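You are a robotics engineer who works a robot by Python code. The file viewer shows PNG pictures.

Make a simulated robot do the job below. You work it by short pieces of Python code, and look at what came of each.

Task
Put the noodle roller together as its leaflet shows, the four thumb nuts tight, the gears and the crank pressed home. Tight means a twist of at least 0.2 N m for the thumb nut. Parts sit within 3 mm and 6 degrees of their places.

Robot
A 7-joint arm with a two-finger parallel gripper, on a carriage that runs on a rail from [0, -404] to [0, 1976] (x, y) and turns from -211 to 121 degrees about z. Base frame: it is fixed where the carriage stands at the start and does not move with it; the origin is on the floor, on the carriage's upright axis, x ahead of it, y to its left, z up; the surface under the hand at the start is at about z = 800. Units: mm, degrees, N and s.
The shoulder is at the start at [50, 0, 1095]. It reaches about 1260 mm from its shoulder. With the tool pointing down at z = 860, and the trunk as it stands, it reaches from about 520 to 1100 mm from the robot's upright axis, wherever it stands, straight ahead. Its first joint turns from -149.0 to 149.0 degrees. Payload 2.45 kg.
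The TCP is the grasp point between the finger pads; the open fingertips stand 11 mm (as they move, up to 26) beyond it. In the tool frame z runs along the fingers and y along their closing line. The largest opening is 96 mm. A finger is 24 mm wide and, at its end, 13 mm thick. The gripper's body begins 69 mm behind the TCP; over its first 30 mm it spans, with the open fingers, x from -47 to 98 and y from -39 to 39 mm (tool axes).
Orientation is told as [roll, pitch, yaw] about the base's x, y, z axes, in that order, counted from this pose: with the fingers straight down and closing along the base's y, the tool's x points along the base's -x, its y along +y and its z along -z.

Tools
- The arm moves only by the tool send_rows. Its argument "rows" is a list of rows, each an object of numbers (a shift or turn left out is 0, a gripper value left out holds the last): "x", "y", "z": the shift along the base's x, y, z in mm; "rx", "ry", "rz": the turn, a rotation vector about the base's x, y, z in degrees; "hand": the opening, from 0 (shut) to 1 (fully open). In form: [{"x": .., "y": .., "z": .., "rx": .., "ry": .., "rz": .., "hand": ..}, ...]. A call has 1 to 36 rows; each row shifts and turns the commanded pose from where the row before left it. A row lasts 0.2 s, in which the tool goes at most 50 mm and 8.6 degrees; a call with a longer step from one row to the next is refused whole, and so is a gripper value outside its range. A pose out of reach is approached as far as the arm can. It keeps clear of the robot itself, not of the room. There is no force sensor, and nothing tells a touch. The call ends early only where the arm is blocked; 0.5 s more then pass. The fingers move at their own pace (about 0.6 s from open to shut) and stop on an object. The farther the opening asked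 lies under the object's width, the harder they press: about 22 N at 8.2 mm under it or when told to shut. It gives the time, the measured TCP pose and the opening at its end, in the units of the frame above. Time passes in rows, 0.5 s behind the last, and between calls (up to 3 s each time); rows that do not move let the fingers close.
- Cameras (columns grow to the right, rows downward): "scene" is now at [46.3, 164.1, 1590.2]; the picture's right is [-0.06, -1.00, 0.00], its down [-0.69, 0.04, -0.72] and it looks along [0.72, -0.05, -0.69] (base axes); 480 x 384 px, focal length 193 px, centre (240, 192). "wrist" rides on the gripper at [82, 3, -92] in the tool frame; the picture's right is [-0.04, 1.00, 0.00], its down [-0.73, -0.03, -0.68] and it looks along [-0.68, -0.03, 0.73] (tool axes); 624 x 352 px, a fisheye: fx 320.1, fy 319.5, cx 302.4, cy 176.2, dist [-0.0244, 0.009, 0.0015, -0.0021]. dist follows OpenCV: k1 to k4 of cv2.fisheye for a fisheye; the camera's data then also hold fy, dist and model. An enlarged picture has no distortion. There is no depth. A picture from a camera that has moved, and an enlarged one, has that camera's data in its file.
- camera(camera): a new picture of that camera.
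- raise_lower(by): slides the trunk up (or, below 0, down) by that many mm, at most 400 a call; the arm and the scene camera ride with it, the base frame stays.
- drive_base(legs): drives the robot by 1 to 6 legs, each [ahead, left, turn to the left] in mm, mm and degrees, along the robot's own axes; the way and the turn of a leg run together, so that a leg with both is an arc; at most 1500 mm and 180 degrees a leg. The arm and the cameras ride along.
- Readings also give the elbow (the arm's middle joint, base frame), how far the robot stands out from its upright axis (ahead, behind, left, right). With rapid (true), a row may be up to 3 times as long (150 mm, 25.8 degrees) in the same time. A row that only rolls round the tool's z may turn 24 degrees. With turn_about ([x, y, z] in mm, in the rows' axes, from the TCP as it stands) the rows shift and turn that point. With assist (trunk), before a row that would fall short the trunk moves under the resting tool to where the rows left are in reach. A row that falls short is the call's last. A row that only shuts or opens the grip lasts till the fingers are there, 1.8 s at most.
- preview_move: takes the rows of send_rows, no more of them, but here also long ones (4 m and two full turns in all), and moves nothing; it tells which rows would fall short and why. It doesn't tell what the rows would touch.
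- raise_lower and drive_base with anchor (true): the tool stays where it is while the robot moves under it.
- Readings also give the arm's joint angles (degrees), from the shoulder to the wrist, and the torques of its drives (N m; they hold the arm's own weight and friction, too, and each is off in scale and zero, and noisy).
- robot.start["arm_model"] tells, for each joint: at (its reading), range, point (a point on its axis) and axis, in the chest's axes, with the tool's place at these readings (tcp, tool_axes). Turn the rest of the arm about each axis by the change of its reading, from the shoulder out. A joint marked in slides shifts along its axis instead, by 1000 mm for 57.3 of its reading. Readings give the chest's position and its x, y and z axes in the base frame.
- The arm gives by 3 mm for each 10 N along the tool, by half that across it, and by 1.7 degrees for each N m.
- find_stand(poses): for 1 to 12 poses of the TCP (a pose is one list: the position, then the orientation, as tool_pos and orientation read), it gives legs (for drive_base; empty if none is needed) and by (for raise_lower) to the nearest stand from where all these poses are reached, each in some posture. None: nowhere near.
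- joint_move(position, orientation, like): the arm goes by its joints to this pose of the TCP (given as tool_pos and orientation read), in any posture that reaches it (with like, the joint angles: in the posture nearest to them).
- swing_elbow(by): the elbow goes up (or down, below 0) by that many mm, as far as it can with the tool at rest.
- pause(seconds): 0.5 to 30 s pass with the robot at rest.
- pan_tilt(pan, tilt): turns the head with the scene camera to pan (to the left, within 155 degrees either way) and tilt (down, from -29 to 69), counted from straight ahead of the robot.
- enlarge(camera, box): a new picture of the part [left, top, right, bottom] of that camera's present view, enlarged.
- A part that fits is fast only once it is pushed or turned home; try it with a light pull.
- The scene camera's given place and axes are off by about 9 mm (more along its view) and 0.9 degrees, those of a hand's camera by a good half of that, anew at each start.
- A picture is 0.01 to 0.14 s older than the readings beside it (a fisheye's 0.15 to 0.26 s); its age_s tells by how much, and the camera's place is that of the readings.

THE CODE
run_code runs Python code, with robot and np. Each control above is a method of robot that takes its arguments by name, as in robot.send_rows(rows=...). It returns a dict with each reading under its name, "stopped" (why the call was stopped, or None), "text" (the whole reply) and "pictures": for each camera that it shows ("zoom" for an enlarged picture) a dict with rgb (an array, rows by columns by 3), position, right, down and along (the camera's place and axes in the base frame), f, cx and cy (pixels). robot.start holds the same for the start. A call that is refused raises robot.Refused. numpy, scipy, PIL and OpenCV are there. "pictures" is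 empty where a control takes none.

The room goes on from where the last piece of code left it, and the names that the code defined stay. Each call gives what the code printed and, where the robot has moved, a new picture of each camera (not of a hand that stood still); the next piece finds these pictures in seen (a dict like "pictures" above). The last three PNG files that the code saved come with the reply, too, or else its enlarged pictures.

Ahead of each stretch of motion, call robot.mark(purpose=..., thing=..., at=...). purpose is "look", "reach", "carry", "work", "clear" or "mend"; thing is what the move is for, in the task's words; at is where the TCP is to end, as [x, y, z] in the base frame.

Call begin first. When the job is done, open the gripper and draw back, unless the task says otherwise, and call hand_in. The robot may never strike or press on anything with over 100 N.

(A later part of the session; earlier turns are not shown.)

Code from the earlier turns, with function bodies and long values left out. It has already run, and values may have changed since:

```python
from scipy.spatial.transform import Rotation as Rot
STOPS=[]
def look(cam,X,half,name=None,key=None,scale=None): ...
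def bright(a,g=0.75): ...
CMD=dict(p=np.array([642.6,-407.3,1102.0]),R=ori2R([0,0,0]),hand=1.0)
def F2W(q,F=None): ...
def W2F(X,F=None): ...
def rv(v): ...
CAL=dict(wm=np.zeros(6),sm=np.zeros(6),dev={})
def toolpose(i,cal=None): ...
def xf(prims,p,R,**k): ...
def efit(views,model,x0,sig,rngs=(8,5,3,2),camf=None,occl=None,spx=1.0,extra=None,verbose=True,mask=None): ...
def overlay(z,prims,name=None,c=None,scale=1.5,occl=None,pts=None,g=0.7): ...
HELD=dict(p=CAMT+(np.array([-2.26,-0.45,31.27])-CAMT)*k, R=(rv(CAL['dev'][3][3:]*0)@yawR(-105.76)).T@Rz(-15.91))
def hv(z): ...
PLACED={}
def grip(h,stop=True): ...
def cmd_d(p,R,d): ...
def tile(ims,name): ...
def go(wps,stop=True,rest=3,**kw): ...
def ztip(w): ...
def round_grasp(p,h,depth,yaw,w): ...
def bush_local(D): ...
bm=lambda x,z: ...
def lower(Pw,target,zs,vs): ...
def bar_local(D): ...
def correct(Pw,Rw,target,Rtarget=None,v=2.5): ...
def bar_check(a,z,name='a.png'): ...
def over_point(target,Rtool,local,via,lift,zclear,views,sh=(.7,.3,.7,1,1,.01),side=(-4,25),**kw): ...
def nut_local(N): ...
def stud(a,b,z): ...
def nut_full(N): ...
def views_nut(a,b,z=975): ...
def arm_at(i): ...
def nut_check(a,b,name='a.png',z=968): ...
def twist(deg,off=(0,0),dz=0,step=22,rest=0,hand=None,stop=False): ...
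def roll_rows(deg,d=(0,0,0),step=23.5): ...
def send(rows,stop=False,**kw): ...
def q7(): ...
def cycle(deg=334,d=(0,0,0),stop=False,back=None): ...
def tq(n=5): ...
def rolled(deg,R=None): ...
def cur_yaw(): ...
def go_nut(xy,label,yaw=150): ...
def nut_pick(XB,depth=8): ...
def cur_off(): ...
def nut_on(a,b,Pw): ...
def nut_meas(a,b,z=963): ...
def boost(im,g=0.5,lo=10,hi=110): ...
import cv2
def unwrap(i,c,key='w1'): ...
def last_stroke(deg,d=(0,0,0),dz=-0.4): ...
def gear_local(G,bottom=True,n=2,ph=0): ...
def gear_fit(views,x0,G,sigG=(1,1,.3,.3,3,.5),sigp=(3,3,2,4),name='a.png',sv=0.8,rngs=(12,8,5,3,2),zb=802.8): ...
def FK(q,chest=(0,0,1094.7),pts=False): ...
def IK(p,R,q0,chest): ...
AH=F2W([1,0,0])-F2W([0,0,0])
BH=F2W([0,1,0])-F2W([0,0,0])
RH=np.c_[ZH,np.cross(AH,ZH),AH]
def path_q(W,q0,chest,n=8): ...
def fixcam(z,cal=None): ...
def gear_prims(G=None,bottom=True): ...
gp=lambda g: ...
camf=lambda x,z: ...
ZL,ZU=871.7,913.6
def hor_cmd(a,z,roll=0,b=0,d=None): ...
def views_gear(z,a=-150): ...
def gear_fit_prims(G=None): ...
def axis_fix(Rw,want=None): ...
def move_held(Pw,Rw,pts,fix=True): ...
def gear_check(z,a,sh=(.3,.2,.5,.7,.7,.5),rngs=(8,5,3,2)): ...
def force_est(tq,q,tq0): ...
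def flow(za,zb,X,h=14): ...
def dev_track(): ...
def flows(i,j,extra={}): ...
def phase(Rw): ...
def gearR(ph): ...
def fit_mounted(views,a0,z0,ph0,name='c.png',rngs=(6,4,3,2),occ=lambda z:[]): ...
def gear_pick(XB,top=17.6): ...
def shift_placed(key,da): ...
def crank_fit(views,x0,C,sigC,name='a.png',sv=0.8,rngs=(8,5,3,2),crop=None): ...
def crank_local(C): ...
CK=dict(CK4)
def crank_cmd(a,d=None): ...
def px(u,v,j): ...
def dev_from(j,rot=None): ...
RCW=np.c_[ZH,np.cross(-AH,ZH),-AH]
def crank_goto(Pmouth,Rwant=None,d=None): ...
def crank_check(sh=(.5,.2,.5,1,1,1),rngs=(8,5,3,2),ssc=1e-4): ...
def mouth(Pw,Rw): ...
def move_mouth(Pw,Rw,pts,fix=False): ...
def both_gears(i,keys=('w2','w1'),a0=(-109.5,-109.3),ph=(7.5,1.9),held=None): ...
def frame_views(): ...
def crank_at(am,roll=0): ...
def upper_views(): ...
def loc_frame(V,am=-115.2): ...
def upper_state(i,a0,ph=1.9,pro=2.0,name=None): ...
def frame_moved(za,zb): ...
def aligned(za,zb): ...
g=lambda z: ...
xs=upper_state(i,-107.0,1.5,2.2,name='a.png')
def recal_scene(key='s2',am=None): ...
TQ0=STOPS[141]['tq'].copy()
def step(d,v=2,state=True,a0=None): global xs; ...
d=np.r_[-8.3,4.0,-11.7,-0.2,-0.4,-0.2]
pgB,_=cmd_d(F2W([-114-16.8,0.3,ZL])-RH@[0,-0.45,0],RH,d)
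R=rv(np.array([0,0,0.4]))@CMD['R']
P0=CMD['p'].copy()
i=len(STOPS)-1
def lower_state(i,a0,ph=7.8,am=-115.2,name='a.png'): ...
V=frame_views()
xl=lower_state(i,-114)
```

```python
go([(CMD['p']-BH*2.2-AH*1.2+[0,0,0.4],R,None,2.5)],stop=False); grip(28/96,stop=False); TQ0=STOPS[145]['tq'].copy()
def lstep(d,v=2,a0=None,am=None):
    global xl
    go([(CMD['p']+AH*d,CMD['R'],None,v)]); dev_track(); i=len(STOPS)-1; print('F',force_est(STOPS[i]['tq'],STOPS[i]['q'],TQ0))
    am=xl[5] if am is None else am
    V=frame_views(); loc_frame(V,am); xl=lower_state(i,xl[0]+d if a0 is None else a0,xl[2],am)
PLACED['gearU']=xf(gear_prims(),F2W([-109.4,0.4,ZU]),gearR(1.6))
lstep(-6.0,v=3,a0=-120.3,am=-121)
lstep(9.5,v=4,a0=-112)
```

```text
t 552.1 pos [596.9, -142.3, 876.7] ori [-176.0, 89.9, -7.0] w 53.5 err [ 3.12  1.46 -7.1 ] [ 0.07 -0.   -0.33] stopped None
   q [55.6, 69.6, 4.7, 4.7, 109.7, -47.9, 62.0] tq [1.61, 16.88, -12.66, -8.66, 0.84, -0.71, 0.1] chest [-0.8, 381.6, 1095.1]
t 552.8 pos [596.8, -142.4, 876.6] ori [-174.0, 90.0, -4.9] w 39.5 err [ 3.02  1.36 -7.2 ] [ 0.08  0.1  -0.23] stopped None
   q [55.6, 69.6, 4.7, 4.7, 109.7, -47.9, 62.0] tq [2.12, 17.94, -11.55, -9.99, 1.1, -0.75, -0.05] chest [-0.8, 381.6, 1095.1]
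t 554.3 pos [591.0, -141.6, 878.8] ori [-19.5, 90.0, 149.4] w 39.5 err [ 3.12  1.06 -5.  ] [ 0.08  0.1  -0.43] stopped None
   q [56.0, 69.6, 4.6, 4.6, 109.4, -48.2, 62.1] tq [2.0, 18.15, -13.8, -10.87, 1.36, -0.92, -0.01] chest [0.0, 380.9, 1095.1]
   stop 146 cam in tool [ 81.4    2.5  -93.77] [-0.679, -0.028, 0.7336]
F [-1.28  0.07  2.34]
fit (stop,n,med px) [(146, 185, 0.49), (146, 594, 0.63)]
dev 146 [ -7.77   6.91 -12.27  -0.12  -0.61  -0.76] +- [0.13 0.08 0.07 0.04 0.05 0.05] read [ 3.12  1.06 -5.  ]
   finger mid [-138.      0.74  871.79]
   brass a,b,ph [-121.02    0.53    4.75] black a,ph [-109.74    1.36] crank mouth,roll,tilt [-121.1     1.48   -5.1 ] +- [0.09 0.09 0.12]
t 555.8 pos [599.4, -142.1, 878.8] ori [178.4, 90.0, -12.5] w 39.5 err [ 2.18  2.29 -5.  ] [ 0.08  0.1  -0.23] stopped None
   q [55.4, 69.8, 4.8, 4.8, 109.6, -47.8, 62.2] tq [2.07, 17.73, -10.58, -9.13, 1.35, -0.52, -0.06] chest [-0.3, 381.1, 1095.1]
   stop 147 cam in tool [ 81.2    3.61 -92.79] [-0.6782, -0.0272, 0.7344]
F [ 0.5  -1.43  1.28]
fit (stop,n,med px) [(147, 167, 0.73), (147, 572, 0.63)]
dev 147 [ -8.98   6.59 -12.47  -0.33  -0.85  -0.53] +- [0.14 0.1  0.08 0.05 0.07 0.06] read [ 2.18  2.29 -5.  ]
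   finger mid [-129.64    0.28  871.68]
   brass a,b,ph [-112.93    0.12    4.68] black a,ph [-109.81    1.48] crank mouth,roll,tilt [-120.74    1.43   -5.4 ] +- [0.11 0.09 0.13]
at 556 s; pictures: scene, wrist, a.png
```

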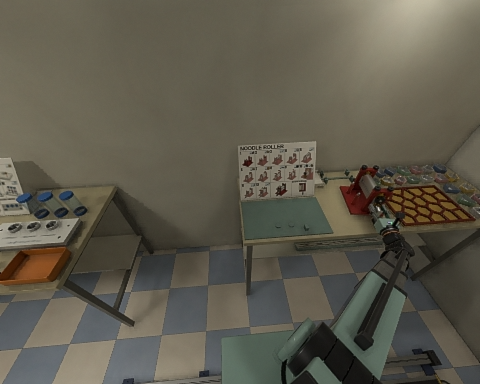

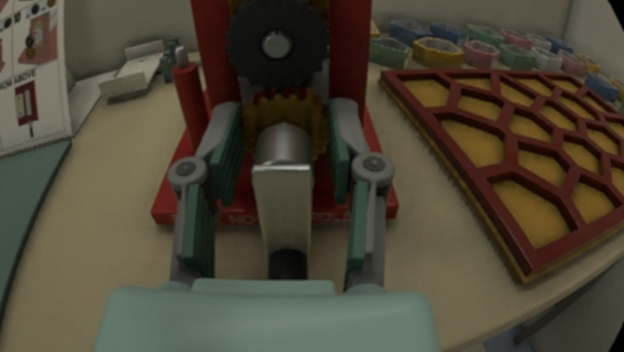

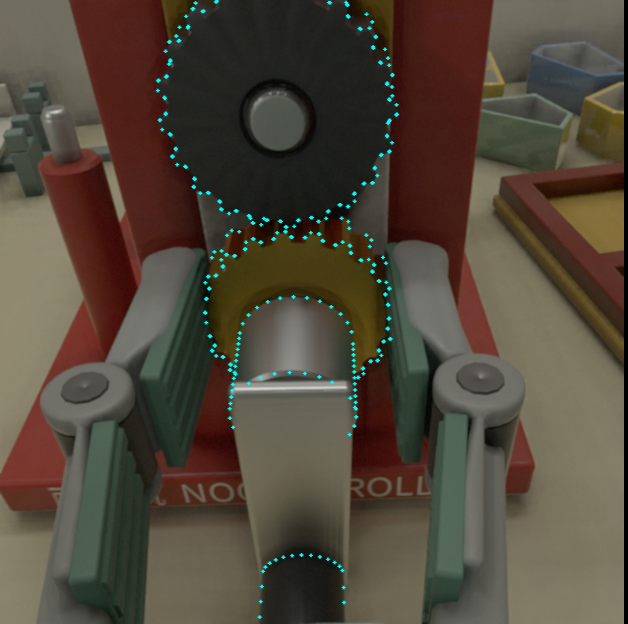

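```python
robot.mark(purpose='work',thing='brass gear',at=[float(v) for v in CMD['p']+AH*6])
lstep(3,a0=-110); lstep(3,a0=-108,am=xl[5]+1.5); lstep(2.5,a0=-107,am=xl[5]+1); lstep(5.5,a0=-107)
```

```text
t 557.1 pos [599.1, -144.3, 877.9] ori [-172.7, 90.0, -3.6] w 39.5 err [-1.07  0.64 -5.9 ] [ 0.08  0.1  -0.23] stopped None
   q [55.4, 69.8, 4.8, 4.8, 109.6, -47.7, 62.2] tq [0.42, 17.51, -10.33, -8.11, 1.16, -0.62, -0.06] chest [-0.3, 381.0, 1095.1]
   stop 148 cam in tool [ 81.9    1.75 -92.13] [-0.6776, -0.0259, 0.7349]
F [ 2.38 -0.41  0.56]
fit (stop,n,med px) [(148, 179, 0.39), (148, 600, 0.6)]
dev 148 [-11.01   6.92 -12.07   0.16  -0.26  -1.02] +- [0.12 0.06 0.07 0.03 0.05 0.05] read [-1.07  0.64 -5.9 ]
   finger mid [-128.7     0.06  871.85]
   brass a,b,ph [-110.96   -0.02    4.04] black a,ph [-109.69    1.01] crank mouth,roll,tilt [-119.62    1.65   -4.27] +- [0.1  0.09 0.13]
t 558.4 pos [603.6, -143.2, 879.2] ori [19.9, 89.9, -170.9] w 39.3 err [ 0.48  2.29 -4.6 ] [ 0.06  0.19 -0.13] stopped None
   q [55.1, 69.9, 4.9, 4.9, 109.5, -47.4, 62.2] tq [-0.83, 17.24, -10.24, -8.17, 1.14, -0.66, -0.15] chest [-0.4, 381.0, 1095.1]
   stop 149 cam in tool [ 81.14   5.45 -93.58] [-0.6786, -0.0251, 0.7341]
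F [3.3  0.17 0.31]
fit (stop,n,med px) [(149, 174, 0.49), (149, 590, 0.62)]
dev 149 [-10.77   7.02 -12.13  -0.13  -0.52  -0.8 ] +- [0.11 0.08 0.07 0.04 0.05 0.06] read [ 0.48  2.29 -4.6 ]
   finger mid [-125.48    0.28  871.89]
   brass a,b,ph [-107.13    0.15    3.97] black a,ph [-109.94    1.25] crank mouth,roll,tilt [-117.46    1.68   -4.81] +- [0.08 0.09 0.13]
t 559.7 pos [603.7, -143.1, 879.3] ori [13.8, 89.8, -177.1] w 39.3 err [-1.88  2.84 -4.5 ] [ 0.07  0.3  -0.23] stopped None
   q [55.1, 69.9, 4.9, 4.9, 109.5, -47.3, 62.3] tq [-3.5, 21.44, -7.4, -4.91, 1.66, -1.24, -0.07] chest [-0.1, 381.4, 1095.2]
   stop 150 cam in tool [ 80.98   5.52 -93.63] [-0.678, -0.0258, 0.7346]
F [10.05  0.63  4.55]
fit (stop,n,med px) [(150, 164, 0.37), (150, 592, 0.73)]
dev 150 [-13.3    7.72 -11.87   0.03  -0.06  -0.95] +- [0.12 0.08 0.07 0.04 0.05 0.06] read [-1.88  2.84 -4.5 ]
   finger mid [-125.59    0.45  871.99]
   brass a,b,ph [-107.08    0.37    3.73] black a,ph [-109.76    1.02] crank mouth,roll,tilt [-117.34    1.71   -4.23] +- [0.09 0.08 0.13]
t 561.4 pos [605.4, -145.7, 878.9] ori [39.7, 89.9, -151.3] w 39.3 err [-5.59  1.24 -4.9 ] [ 0.03  0.18 -0.33] stopped None
   q [54.9, 70.0, 4.9, 4.9, 109.6, -47.0, 62.2] tq [-4.86, 21.03, -2.03, 0.98, 1.35, -0.86, -0.01] chest [-0.6, 381.6, 1095.2]
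   stop 151 cam in tool [ 81.58   1.87 -91.55] [-0.6776, -0.026, 0.735]
F [15.85 -0.44  2.26]
fit (stop,n,med px) [(151, 181, 0.48), (151, 603, 0.72)]
dev 151 [-16.72   7.74 -11.17  -0.21   0.18  -0.9 ] +- [0.11 0.07 0.07 0.04 0.05 0.05] read [-5.59  1.24 -4.9 ]
   finger mid [-123.46   -0.14  872.62]
   brass a,b,ph [-107.12   -0.3     3.35] black a,ph [-109.56    1.34] crank mouth,roll,tilt [-117.3     1.74   -3.91] +- [0.09 0.08 0.14]
at 561 s; pictures: scene, wrist, a.png
```

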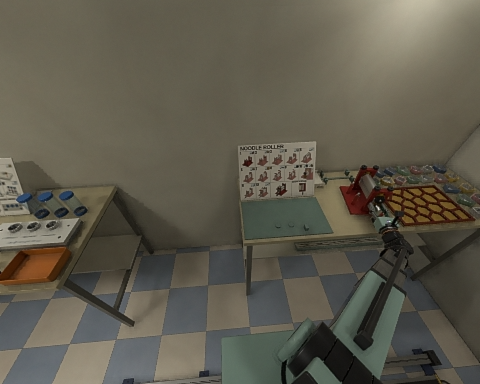

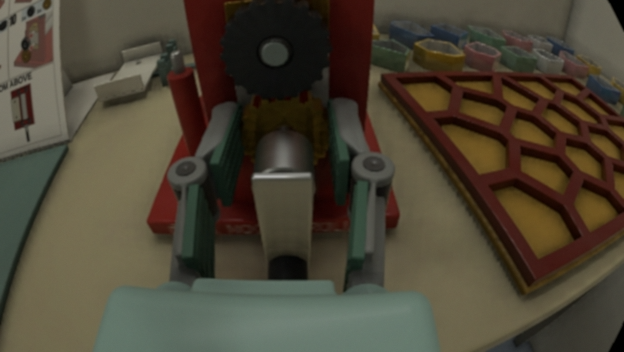

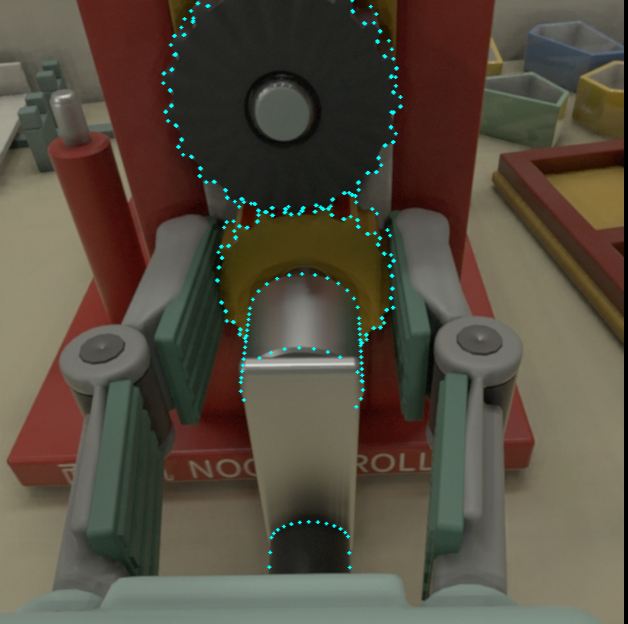

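```python
lstep(-12.6,v=3,a0=-110,am=-120.3)
print('gear-crank',xl[0]-xl[5])
```

```text
t 563.5 pos [602.1, -143.0, 878.6] ori [173.4, 89.9, -17.6] w 39.3 err [ 3.5   1.65 -5.2 ] [ 0.05  0.   -0.33] stopped None
   q [55.2, 69.9, 4.9, 4.9, 109.8, -47.6, 62.1] tq [2.26, 16.85, -13.35, -11.02, 1.17, -0.52, -0.02] chest [-0.4, 382.0, 1094.7]
   stop 152 cam in tool [ 80.56   3.12 -92.88] [-0.6781, -0.0285, 0.7344]
F [-2.15 -0.67  0.42]
fit (stop,n,med px) [(152, 179, 0.44), (152, 581, 0.64)]
dev 152 [ -8.01   6.94 -11.45  -0.14  -0.14  -0.93] +- [0.11 0.08 0.06 0.04 0.05 0.06] read [ 3.5   1.65 -5.2 ]
   finger mid [-127.34    0.66  872.44]
   brass a,b,ph [-111.15    0.47    3.16] black a,ph [-110.01    1.35] crank mouth,roll,tilt [-121.36    1.78   -4.27] +- [0.08 0.09 0.12]
gear-crank 10.214897033303487
at 564 s; pictures: scene, wrist, a.png
```

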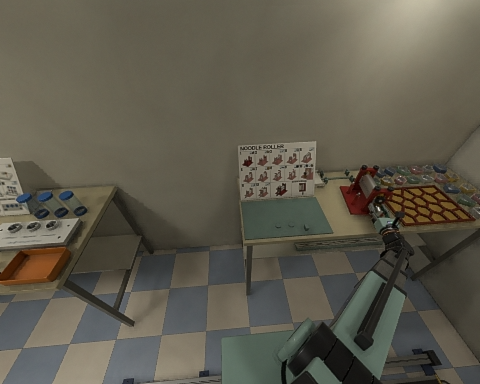

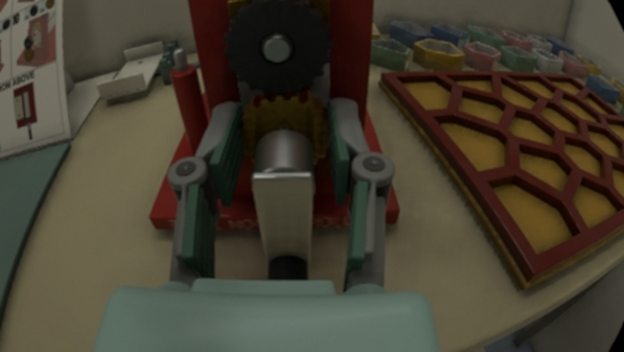

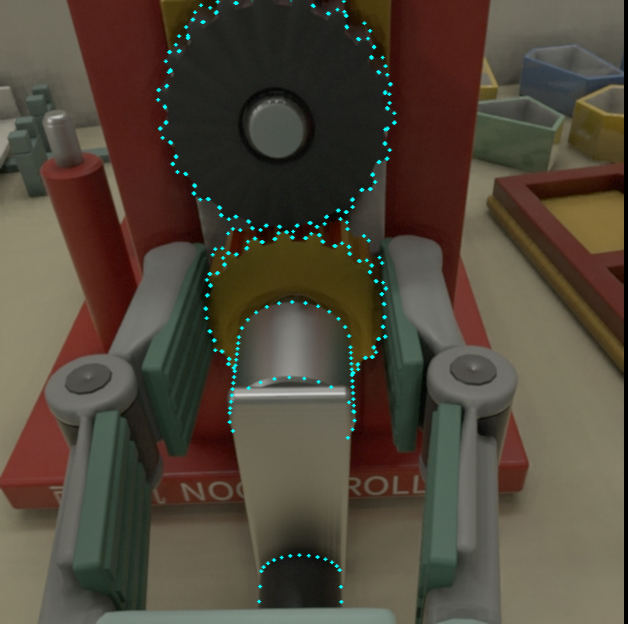

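```python
lstep(-1.3,v=1.3,a0=-111.2)
print('gear-crank',xl[0]-xl[5])
```

```text
t 564.4 pos [601.7, -142.8, 878.6] ori [174.6, 89.8, -16.4] w 39.3 err [ 4.38  1.61 -5.2 ] [ 0.02 -0.1  -0.33] stopped None
   q [55.2, 69.8, 4.8, 4.8, 109.9, -47.5, 62.0] tq [2.32, 15.2, -16.19, -13.3, 0.83, -0.86, -0.01] chest [-0.3, 381.9, 1094.7]
   stop 153 cam in tool [ 80.72   2.94 -92.77] [-0.6792, -0.0274, 0.7334]
F [-4.78  1.54 -0.71]
fit (stop,n,med px) [(153, 177, 0.4), (153, 585, 0.61)]
dev 153 [ -7.23   6.96 -11.41  -0.14  -0.12  -1.02] +- [0.11 0.07 0.06 0.04 0.05 0.05] read [ 4.38  1.61 -5.2 ]
   finger mid [-127.89    0.79  872.48]
   brass a,b,ph [-111.58    0.61    3.21] black a,ph [-110.22    1.34] crank mouth,roll,tilt [-121.84    1.79   -4.15] +- [0.08 0.09 0.12]
gear-crank 10.255302255788791
at 564 s; pictures: scene, wrist, a.png
```

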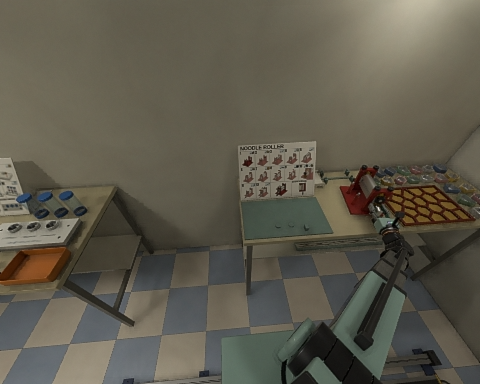

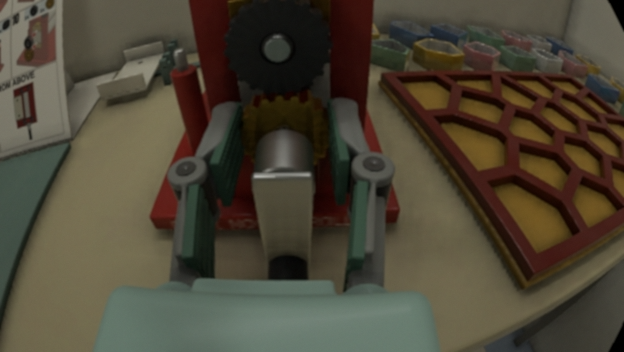

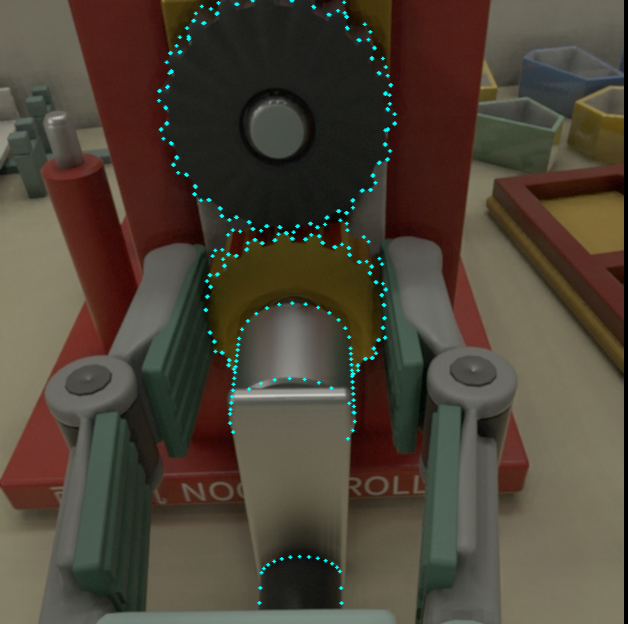

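```python
P0,Ra=CMD['p'].copy(),CMD['R'].copy(); Rd=rv(AH*-4.0); c=Ra@[-0.8,-0.45,20]
go([(P0+AH*2.5+c-Rd@c,Rd@Ra,None,1.5)],stop=False,wmax=2.5)
robot.mark(purpose='clear',thing='brass gear',at=[float(v) for v in CMD['p']-AH*12])
grip(50/96,stop=False)
pgc=P0+AH*(-152.7+127.89)+AH*0.8+[0,0,-1.3]-BH*0.3
robot.mark(purpose='reach',thing='crank',at=[float(v) for v in pgc])
go([(pgc+AH*10,Ra,None,8),(pgc,Ra,40/96,6)],rest=4); dev_from(153); i=len(STOPS)-1
PLACED['gearL']=xf(gear_prims(),F2W([-111.3,0.3,ZL-0.2]),gearR(7.2))
V=frame_views(); loc_frame(V,-121.6); xl=lower_state(i,-111.3,7.0,-121.6)
```

```text
t 565.6 pos [601.7, -142.8, 878.4] ori [95.0, 86.3, -95.9] w 39.3 err [ 1.91  2.01 -5.43] [ 0.33 -0.27 -0.22] stopped None
   q [55.2, 69.8, 4.8, 4.8, 110.2, -47.6, 58.0] tq [1.46, 17.05, -12.23, -9.23, 1.07, -0.45, -0.1] chest [-0.6, 382.1, 1094.7]
t 566.2 pos [601.7, -142.8, 878.4] ori [94.5, 86.1, -96.5] w 49.9 err [ 1.91  2.01 -5.43] [ 0.13 -0.21 -0.32] stopped None
   q [55.2, 69.8, 4.8, 4.8, 110.2, -47.6, 57.8] tq [1.21, 17.43, -12.45, -9.63, 1.23, -0.68, -0.09] chest [-0.6, 382.0, 1094.7]
t 568.4 pos [575.1, -138.5, 876.2] ori [151.9, 89.8, -38.9] w 40.2 err [ 1.44  1.83 -6.3 ] [-0.05 -0.06 -0.13] stopped None
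   q [57.2, 69.0, 4.4, 4.4, 109.1, -49.9, 61.8] tq [1.63, 17.19, -11.77, -9.35, 1.08, -0.56, -0.03] chest [-0.6, 382.0, 1094.7]
   stop 154 cam in tool [ 82.38   3.48 -93.58] [-0.68, -0.0261, 0.7326]
fit (stop,n,med px) [(154, 201, 0.61), (154, 564, 0.59)]
dev 154 [ -9.65   7.95 -12.94  -0.33  -0.81  -0.47] +- [0.12 0.09 0.09 0.04 0.05 0.05] read [ 1.44  1.83 -6.3 ]
   finger mid [-154.46    1.22  869.9 ]
   brass a,b,ph [-111.22    0.61    4.33] black a,ph [-110.12    1.35] crank mouth,roll,tilt [-121.31    0.55   -4.92] +- [0.08 0.11 0.14]
at 568 s; pictures: scene, wrist, a.png
```

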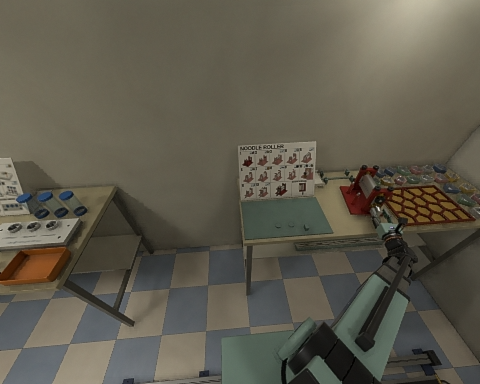

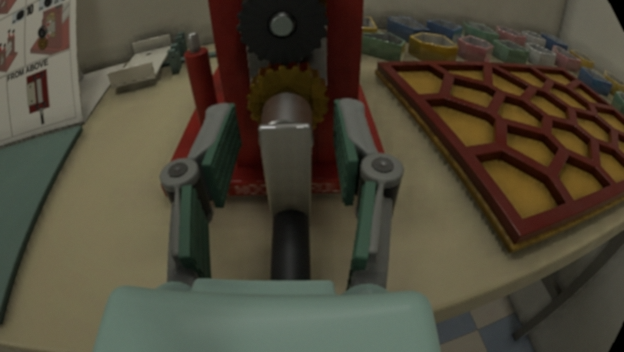

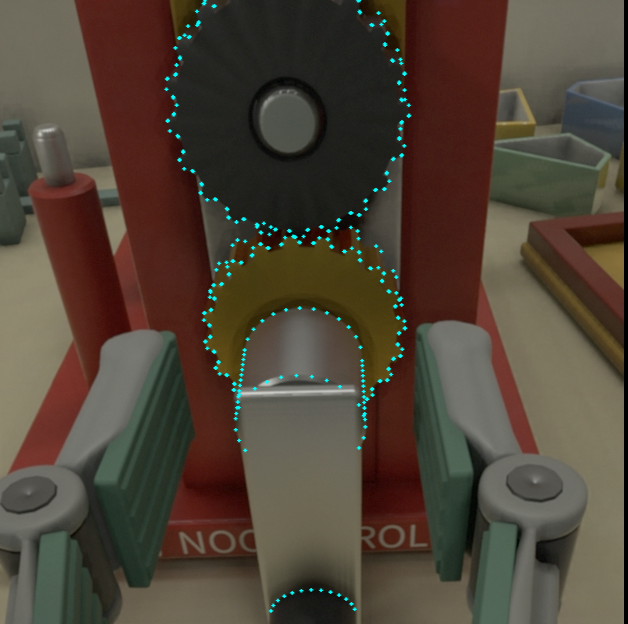

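```python
go([(CMD['p']-BH*0.6+AH*1.5+[0,0,0.5],CMD['R'],None,2)],stop=False); grip(10/96); dev_from(154); i=len(STOPS)-1
PLACED['gearL']=xf(gear_prims(),F2W([-111.2,0.4,ZL-0.2]),gearR(4.3)); PLACED['gearU']=xf(gear_prims(),F2W([-109.9,0.4,ZU]),gearR(1.35))
PLACED['roll1']=[dict(q,use=False) for q in PLACED['roll1']]; PLACED['roll2']=[dict(q,use=False) for q in PLACED['roll2']]
Rc_=rv(AH*xl[6])@rv(BH*xl[7])@RCW; Pc_=F2W([xl[5],xl[1],ZL-0.2])+Rc_[:,2]*CK['H']; pt,Rt=toolpose(i); HELD['p'],HELD['R']=Rt.T@(Pc_-pt),Rt.T@Rc_; print(HELD)
Pw,Rw=crank_check(sh=(1.5,1,1.5,1.5,2,2),rngs=(16,10,6,3,2))
```

```text
t 569.2 pos [577.0, -139.2, 877.9] ori [148.3, 89.8, -42.4] w 40.2 err [ 1.98  1.99 -5.1 ] [-0.06 -0.05 -0.03] stopped None
   q [57.1, 69.2, 4.4, 4.4, 109.1, -49.7, 62.0] tq [1.8, 16.72, -11.93, -9.42, 1.1, -0.55, -0.1] chest [-0.6, 382.0, 1094.7]
t 570.2 pos [576.9, -139.1, 877.8] ori [147.7, 89.7, -43.0] w 24.1 err [ 1.88  2.09 -5.2 ] [-0.13 -0.12 -0.03] stopped None
   q [57.1, 69.2, 4.4, 4.4, 109.1, -49.7, 62.0] tq [2.06, 16.49, -12.6, -9.57, 1.21, -0.69, -0.08] chest [-0.6, 382.0, 1094.7]
   stop 155
{'p': array([-2.01,  0.03,  4.94]), 'R': array([[ 1.  ,  0.01, -0.07],
       [ 0.01, -1.  ,  0.01],
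       [-0.07, -0.01, -1.  ]])}
fit (stop,n,med px) [(155, 225, 0.61), (155, 184, 0.36), (155, 878, 0.59), (155, 77, 0.78), (155, 794, 0.88)]
dev [ -9.44   7.66 -12.07  -0.12  -0.32  -0.43] [0.08 0.05 0.05 0.03 0.04 0.04] 
held d [ 0.69 -0.14 -0.07  0.37  0.04  0.37] [0.1  0.07 0.2  0.21 0.24 0.13] scale 1.0 0.0001 scn [ 0.03 -0.03 -0.04]
in hand [-1.33 -0.11  4.87] | in frame [-147.82    0.2   869.64] rot [ 166.91  -85.44 -166.55]
axis in frame [-0.997, -0.0056, -0.0775] hub mouth [-121.5     0.35   -0.01] arm off vertical -1.0635781792595478 pitch in hand 4.0024964060674275
at 570 s; pictures: scene, wrist, a.png
```

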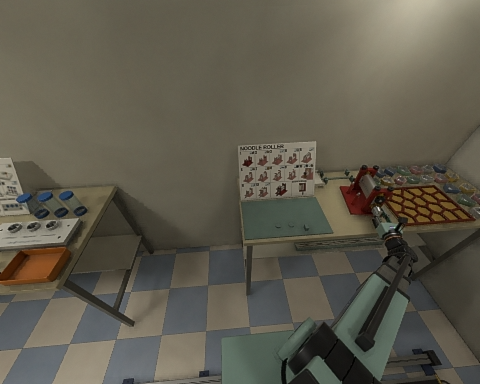

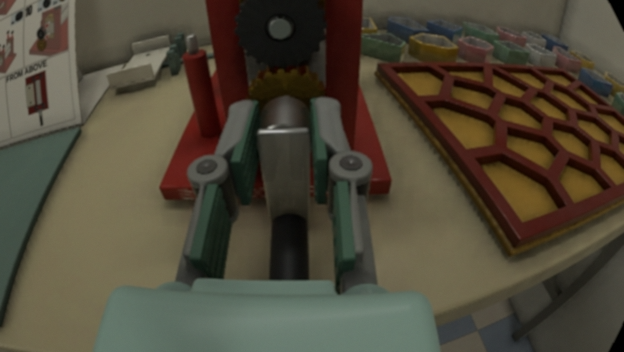

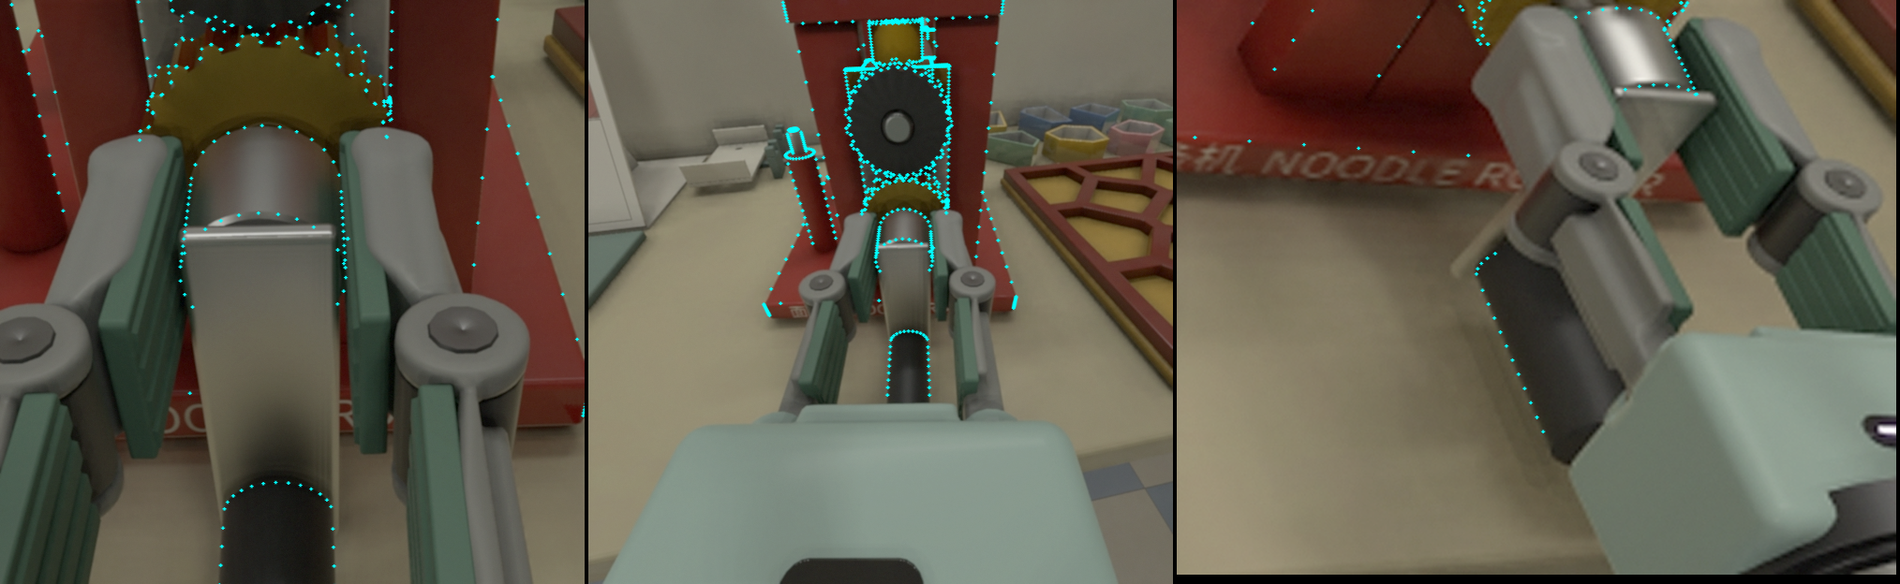

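```python
robot.mark(purpose='work',thing='crank',at=[float(v) for v in CMD['p']+AH*12.5])
Rd=RCW@Rw.T; print(np.degrees(Rot.from_matrix(Rd).as_rotvec()))
hm=HELD['p']+HELD['R']@[0,0,-22]; P0,Ra=CMD['p'].copy(),CMD['R'].copy(); R=Rd@Ra; p=P0+Ra@hm-R@hm+[0,0,0.3]
TQ0=STOPS[154]['tq'].copy()
go([(p-AH*4.0,R,None,2),(p+AH*8,R,None,4),(p+AH*14,R,None,2.5)],wmax=2.5); dev_track(); print('F',force_est(STOPS[-1]['tq'],STOPS[-1]['q'],TQ0))
def crank_state(ag):
    global xl
    PLACED['gearL']=[dict(q,use=False) for q in xf(gear_prims(),F2W([ag,0.4,ZL-0.2]),gearR(4.3))]
    Pw,Rw=crank_check(sh=(1,.3,1.5,1,2,2),rngs=(16,10,6,3,2)); i=len(STOPS)-1
    occ=lambda z:hv(z)+[dict(q,use=False) for q in PLACED['gearU']+xf(crank_local(CK),Pw,Rw)]
    m=lambda x,z: xf(gear_prims(),F2W([x[0],x[1],ZL+x[2]]),gearR(x[3]))
    x,sd=efit([STOPS[i]['pics']['w1']],m,np.array([ag,0.3,-0.2,xl[2]]),(3,.4,.1,3),rngs=(12,8,5,3,2),occl=occ,verbose=False); xl[2]=x[3]
    print('   brass',x,'gap to hub',x[0]-W2F(mouth(Pw,Rw))[0]); return Pw,Rw
Pw,Rw=crank_state(-107.5)
```

```text
[-0.22  4.56 -0.36]
t 572.9 pos [589.2, -141.8, 878.8] ori [13.6, 85.7, -177.4] w 24.1 err [ 0.32  1.78 -6.58] [ 0.09 -0.17  0.03] stopped None
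   q [56.1, 71.1, 4.5, 4.5, 102.7, -46.1, 66.7] tq [-0.65, 19.63, -8.43, -7.0, 1.86, -0.75, -0.06] chest [-0.7, 381.9, 1094.7]
   stop 156 cam in tool [ 82.33   3.59 -92.43] [-0.682, -0.0288, 0.7308]
F [ 5.55 -0.66  3.57]
fit (stop,n,med px) [(156, 146, 0.74), (156, 157, 0.43), (156, 739, 0.58), (156, 93, 0.91), (156, 678, 0.73)]
dev [-10.94   7.26 -12.39  -0.04  -0.34  -0.26] [0.08 0.07 0.05 0.03 0.06 0.05] 
held d [ 0.09  0.18 -0.72  0.2   0.58  0.08] [0.1  0.07 0.2  0.22 0.26 0.13] scale 1.0 0.0001 scn [ 0.04 -0.06 -0.06]
in hand [-1.23  0.07  4.15] | in frame [-135.99   -0.5   871.48] rot [ 161.08  -89.39 -160.73]
axis in frame [-0.9999, -0.0062, -0.0101] hub mouth [-109.59   -0.33    0.05] arm off vertical -0.20280622018159777 pitch in hand 4.587851708682381
   brass [-107.1    -0.18   -0.22    4.1 ] gap to hub 2.495074557319427
at 573 s; pictures: scene, wrist, a.png
```

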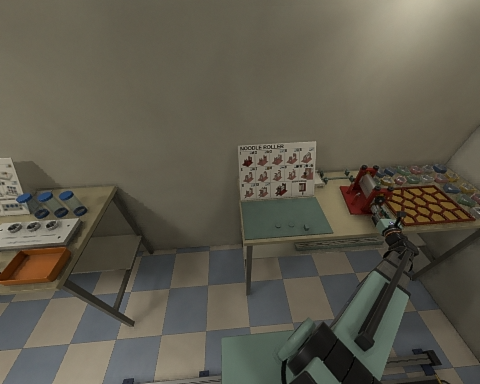

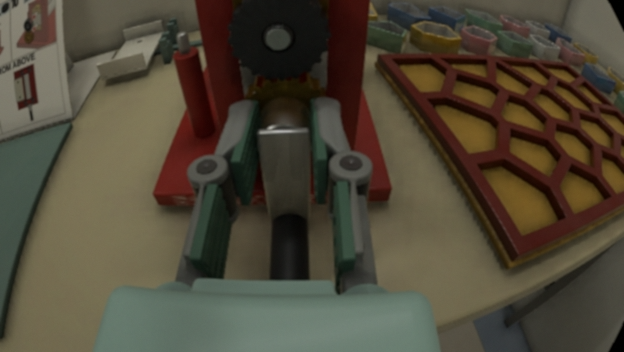

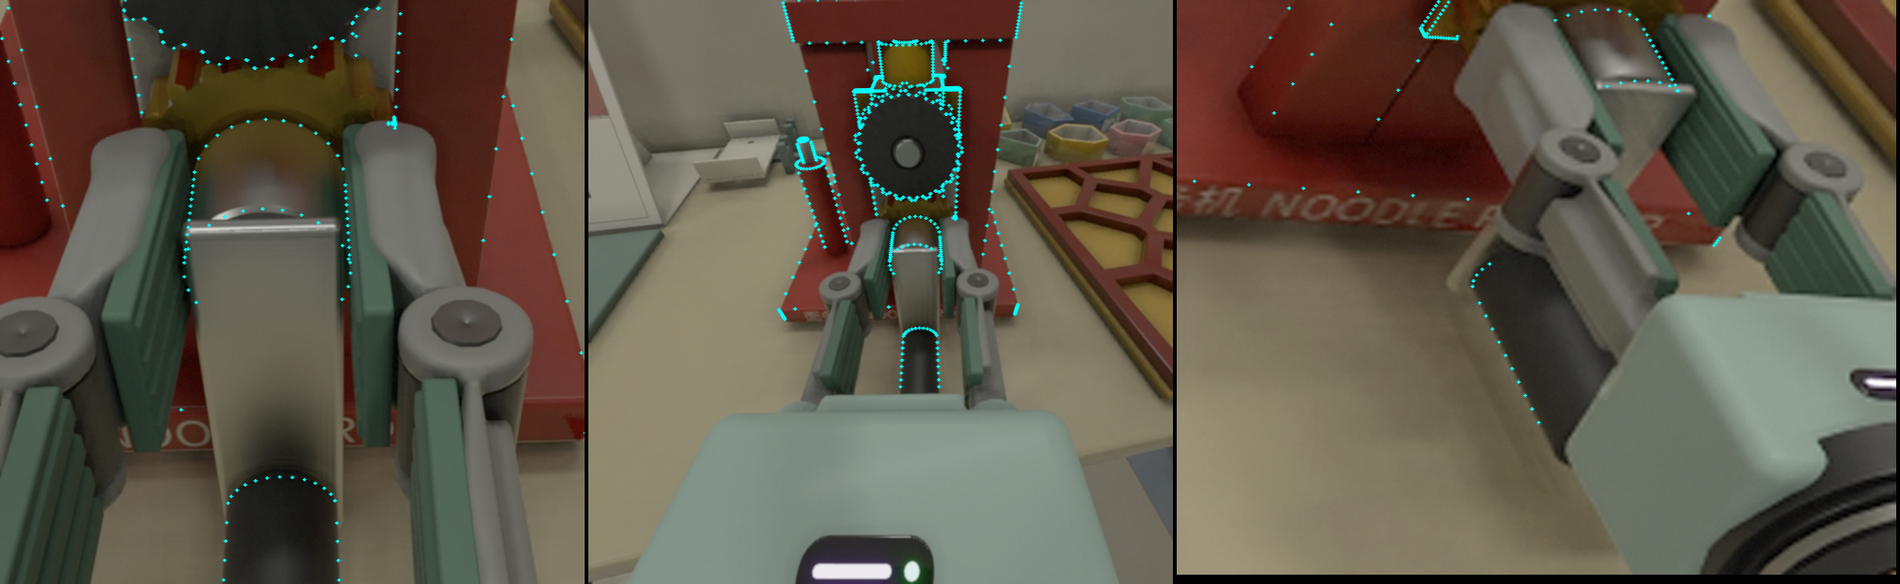

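```python
def cstep(d,ag,v=2):
    go([(CMD['p']+AH*d,CMD['R'],None,v)]); dev_track(); print('F',force_est(STOPS[-1]['tq'],STOPS[-1]['q'],TQ0)); return crank_state(ag)
Pw,Rw=cstep(5.3,-107)
Pw,Rw=cstep(-12.0,-110.5,v=3)
```

```text
t 574.4 pos [589.9, -142.3, 880.0] ori [13.7, 85.7, -177.4] w 24.1 err [-4.19  2.24 -5.38] [ 0.08 -0.17 -0.07] stopped None
   q [56.0, 71.1, 4.5, 4.5, 102.7, -46.0, 66.7] tq [-2.48, 19.96, -2.48, -0.58, 1.61, -0.61, -0.01] chest [-0.2, 381.4, 1095.3]
   stop 157 cam in tool [ 80.47   3.41 -93.27] [-0.6791, -0.0268, 0.7335]
F [12.67 -1.3   1.79]
fit (stop,n,med px) [(157, 158, 0.58), (157, 149, 0.4), (157, 729, 0.67), (157, 98, 0.67), (157, 675, 0.72)]
dev [-15.27   7.73 -12.52  -0.16  -0.5   -0.07] [0.09 0.06 0.06 0.04 0.07 0.05] 
held d [-0.25  0.02 -0.47  0.15 -0.01  0.06] [0.09 0.07 0.19 0.22 0.23 0.13] scale 1.0 0.0001 scn [-0.01 -0.   -0.03]
in hand [-1.49  0.08  3.68] | in frame [-135.52   -0.83  871.14] rot [ 166.21  -89.23 -165.51]
axis in frame [-0.9998, -0.0122, -0.013] hub mouth [-109.12   -0.51   -0.22] arm off vertical -0.19167749796077826 pitch in hand 4.579032100360388
   brass [-107.13   -0.31   -0.22    3.91] gap to hub 1.9910152084904098
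t 576.3 pos [586.1, -140.1, 879.3] ori [14.1, 85.6, -176.9] w 24.1 err [ 3.81  2.26 -6.08] [ 0.05 -0.07  0.03] stopped None
   q [56.3, 71.0, 4.4, 4.4, 103.0, -46.4, 66.4] tq [3.72, 17.51, -14.16, -9.92, 1.16, -0.29, -0.16] chest [0.7, 381.5, 1094.7]
   stop 158 cam in tool [ 81.04   3.01 -93.32] [-0.6762, -0.0287, 0.7362]
F [-3.25 -1.32  0.44]
fit (stop,n,med px) [(158, 156, 0.64), (158, 149, 0.3), (158, 740, 0.67), (158, 76, 0.7), (158, 690, 0.78)]
dev [ -7.29   6.8  -12.58  -0.12  -0.61  -0.09] [0.09 0.06 0.06 0.04 0.07 0.05] 
held d [ 0.02 -0.07  0.01 -0.26 -0.1  -0.08] [0.09 0.08 0.19 0.23 0.23 0.14] scale 1.0 0.0001 scn [-0.    0.02  0.03]
in hand [-1.47  0.01  3.68] | in frame [-139.49   -0.21  871.1 ] rot [ 169.99  -89.24 -169.57]
axis in frame [-0.9999, -0.0073, -0.0131] hub mouth [-113.09   -0.02   -0.26] arm off vertical -0.13810642151611974 pitch in hand 4.474792127291178
   brass [-110.98    0.02   -0.21    4.24] gap to hub 2.1102961749905518
at 576 s; pictures: scene, wrist, a.png
```

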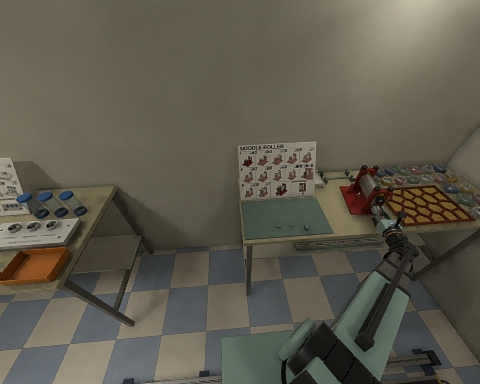

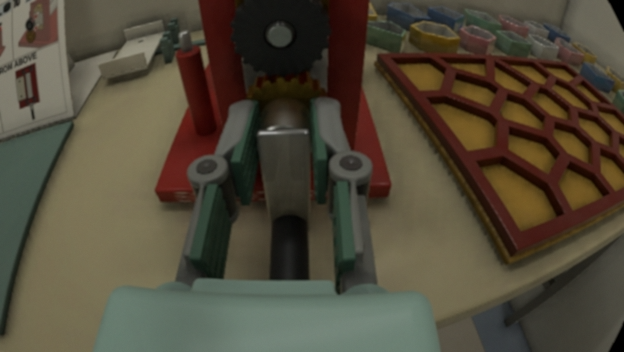

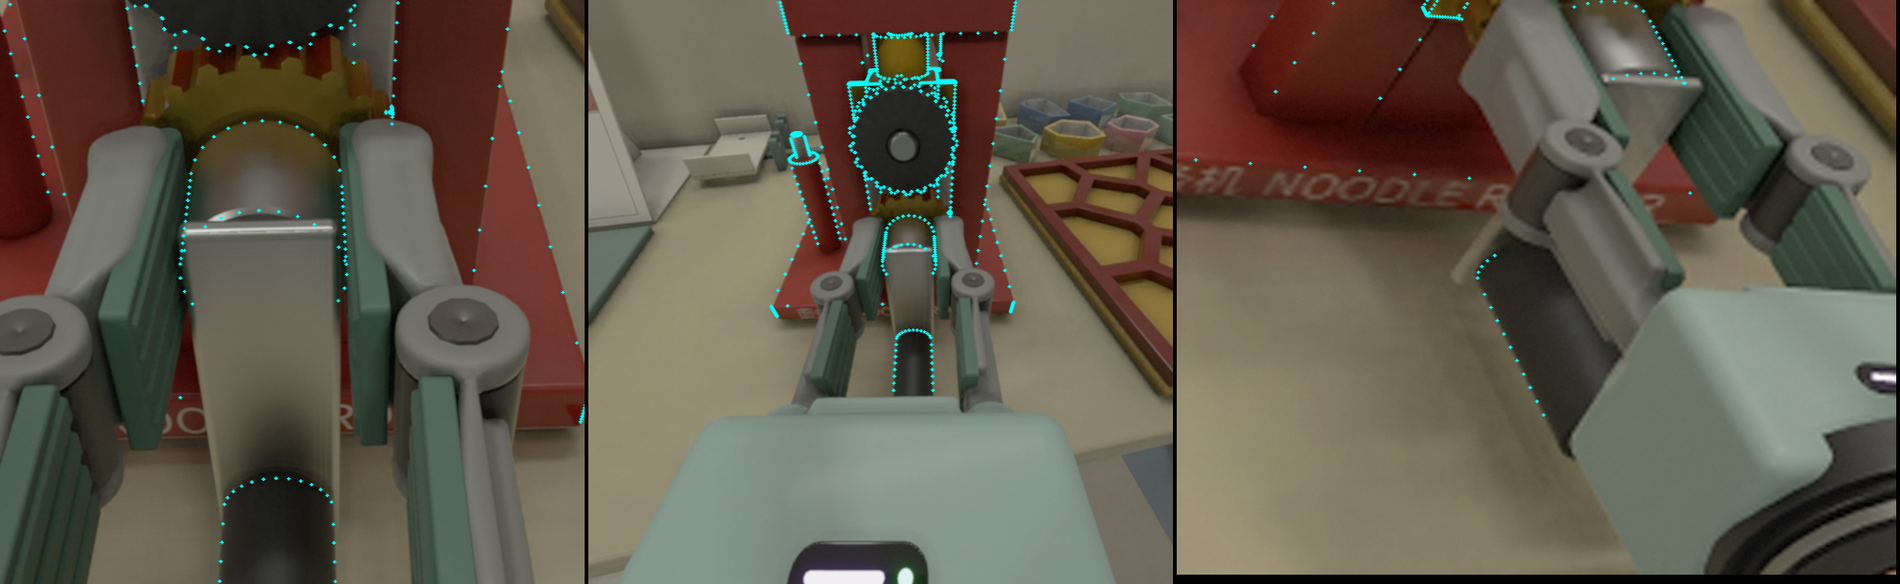

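```python
Pw,Rw=cstep(-1.1,-111.2,v=1.1)
for i in (18,31,34,89,94): 
    z=STOPS[i]['pics']['tray']; print(i,z['cam'],fixcam(z)['position'])
tile([bright(STOPS[i]['pics']['tray']['rgb'],0.8) for i in (18,31,34)],'b.png')
t1=look('scene',[915,45,815],100,None,'tray'); t2=look('wrist',[915,45,815],110,None,'trayw')
tile([cv2.resize(bright(t1['rgb'],0.8),None,fx=1.6,fy=1.6,interpolation=cv2.INTER_CUBIC),bright(t2['rgb'],0.8)],'c.png')
```

```text
t 577.2 pos [585.9, -140.1, 879.3] ori [14.1, 85.7, -176.9] w 24.1 err [ 4.69  2.05 -6.08] [ 0.06 -0.17  0.03] stopped None
   q [56.3, 70.9, 4.4, 4.4, 103.0, -46.4, 66.4] tq [4.23, 16.68, -15.76, -12.22, 0.92, -0.39, -0.04] chest [0.8, 381.5, 1094.7]
   stop 159 cam in tool [ 81.21   3.06 -93.06] [-0.6773, -0.0289, 0.7351]
F [-5.68 -0.39 -0.38]
fit (stop,n,med px) [(159, 175, 0.61), (159, 158, 0.36), (159, 742, 0.64), (159, 80, 0.65), (159, 692, 0.71)]
dev [ -6.37   6.59 -12.61  -0.16  -0.71  -0.06] [0.08 0.06 0.06 0.04 0.07 0.05] 
held d [ 0.06  0.02 -0.06  0.04 -0.02  0.04] [0.1  0.07 0.19 0.22 0.25 0.13] scale 1.0 0.0001 scn [-0.02  0.02  0.04]
in hand [-1.41  0.02  3.62] | in frame [-139.7    -0.26  871.14] rot [ 169.68  -89.14 -169.19]
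axis in frame [-0.9999, -0.0085, -0.0147] hub mouth [-113.3    -0.04   -0.17] arm off vertical -0.1609776440439282 pitch in hand 4.460451252163222
   brass [-111.07    0.03   -0.21    4.23] gap to hub 2.2315220656097665
18 wrist [ 655.98 -138.91 1112.95]
31 wrist [ 908.01 -192.36  978.95]
34 wrist [ 634.05 -135.57 1030.35]
89 wrist [ 872.71 -192.32 1095.08]
94 scene [  40.51  173.33 1587.21]
at 577 s; pictures: scene, wrist, a.png, b.png, c.png
```

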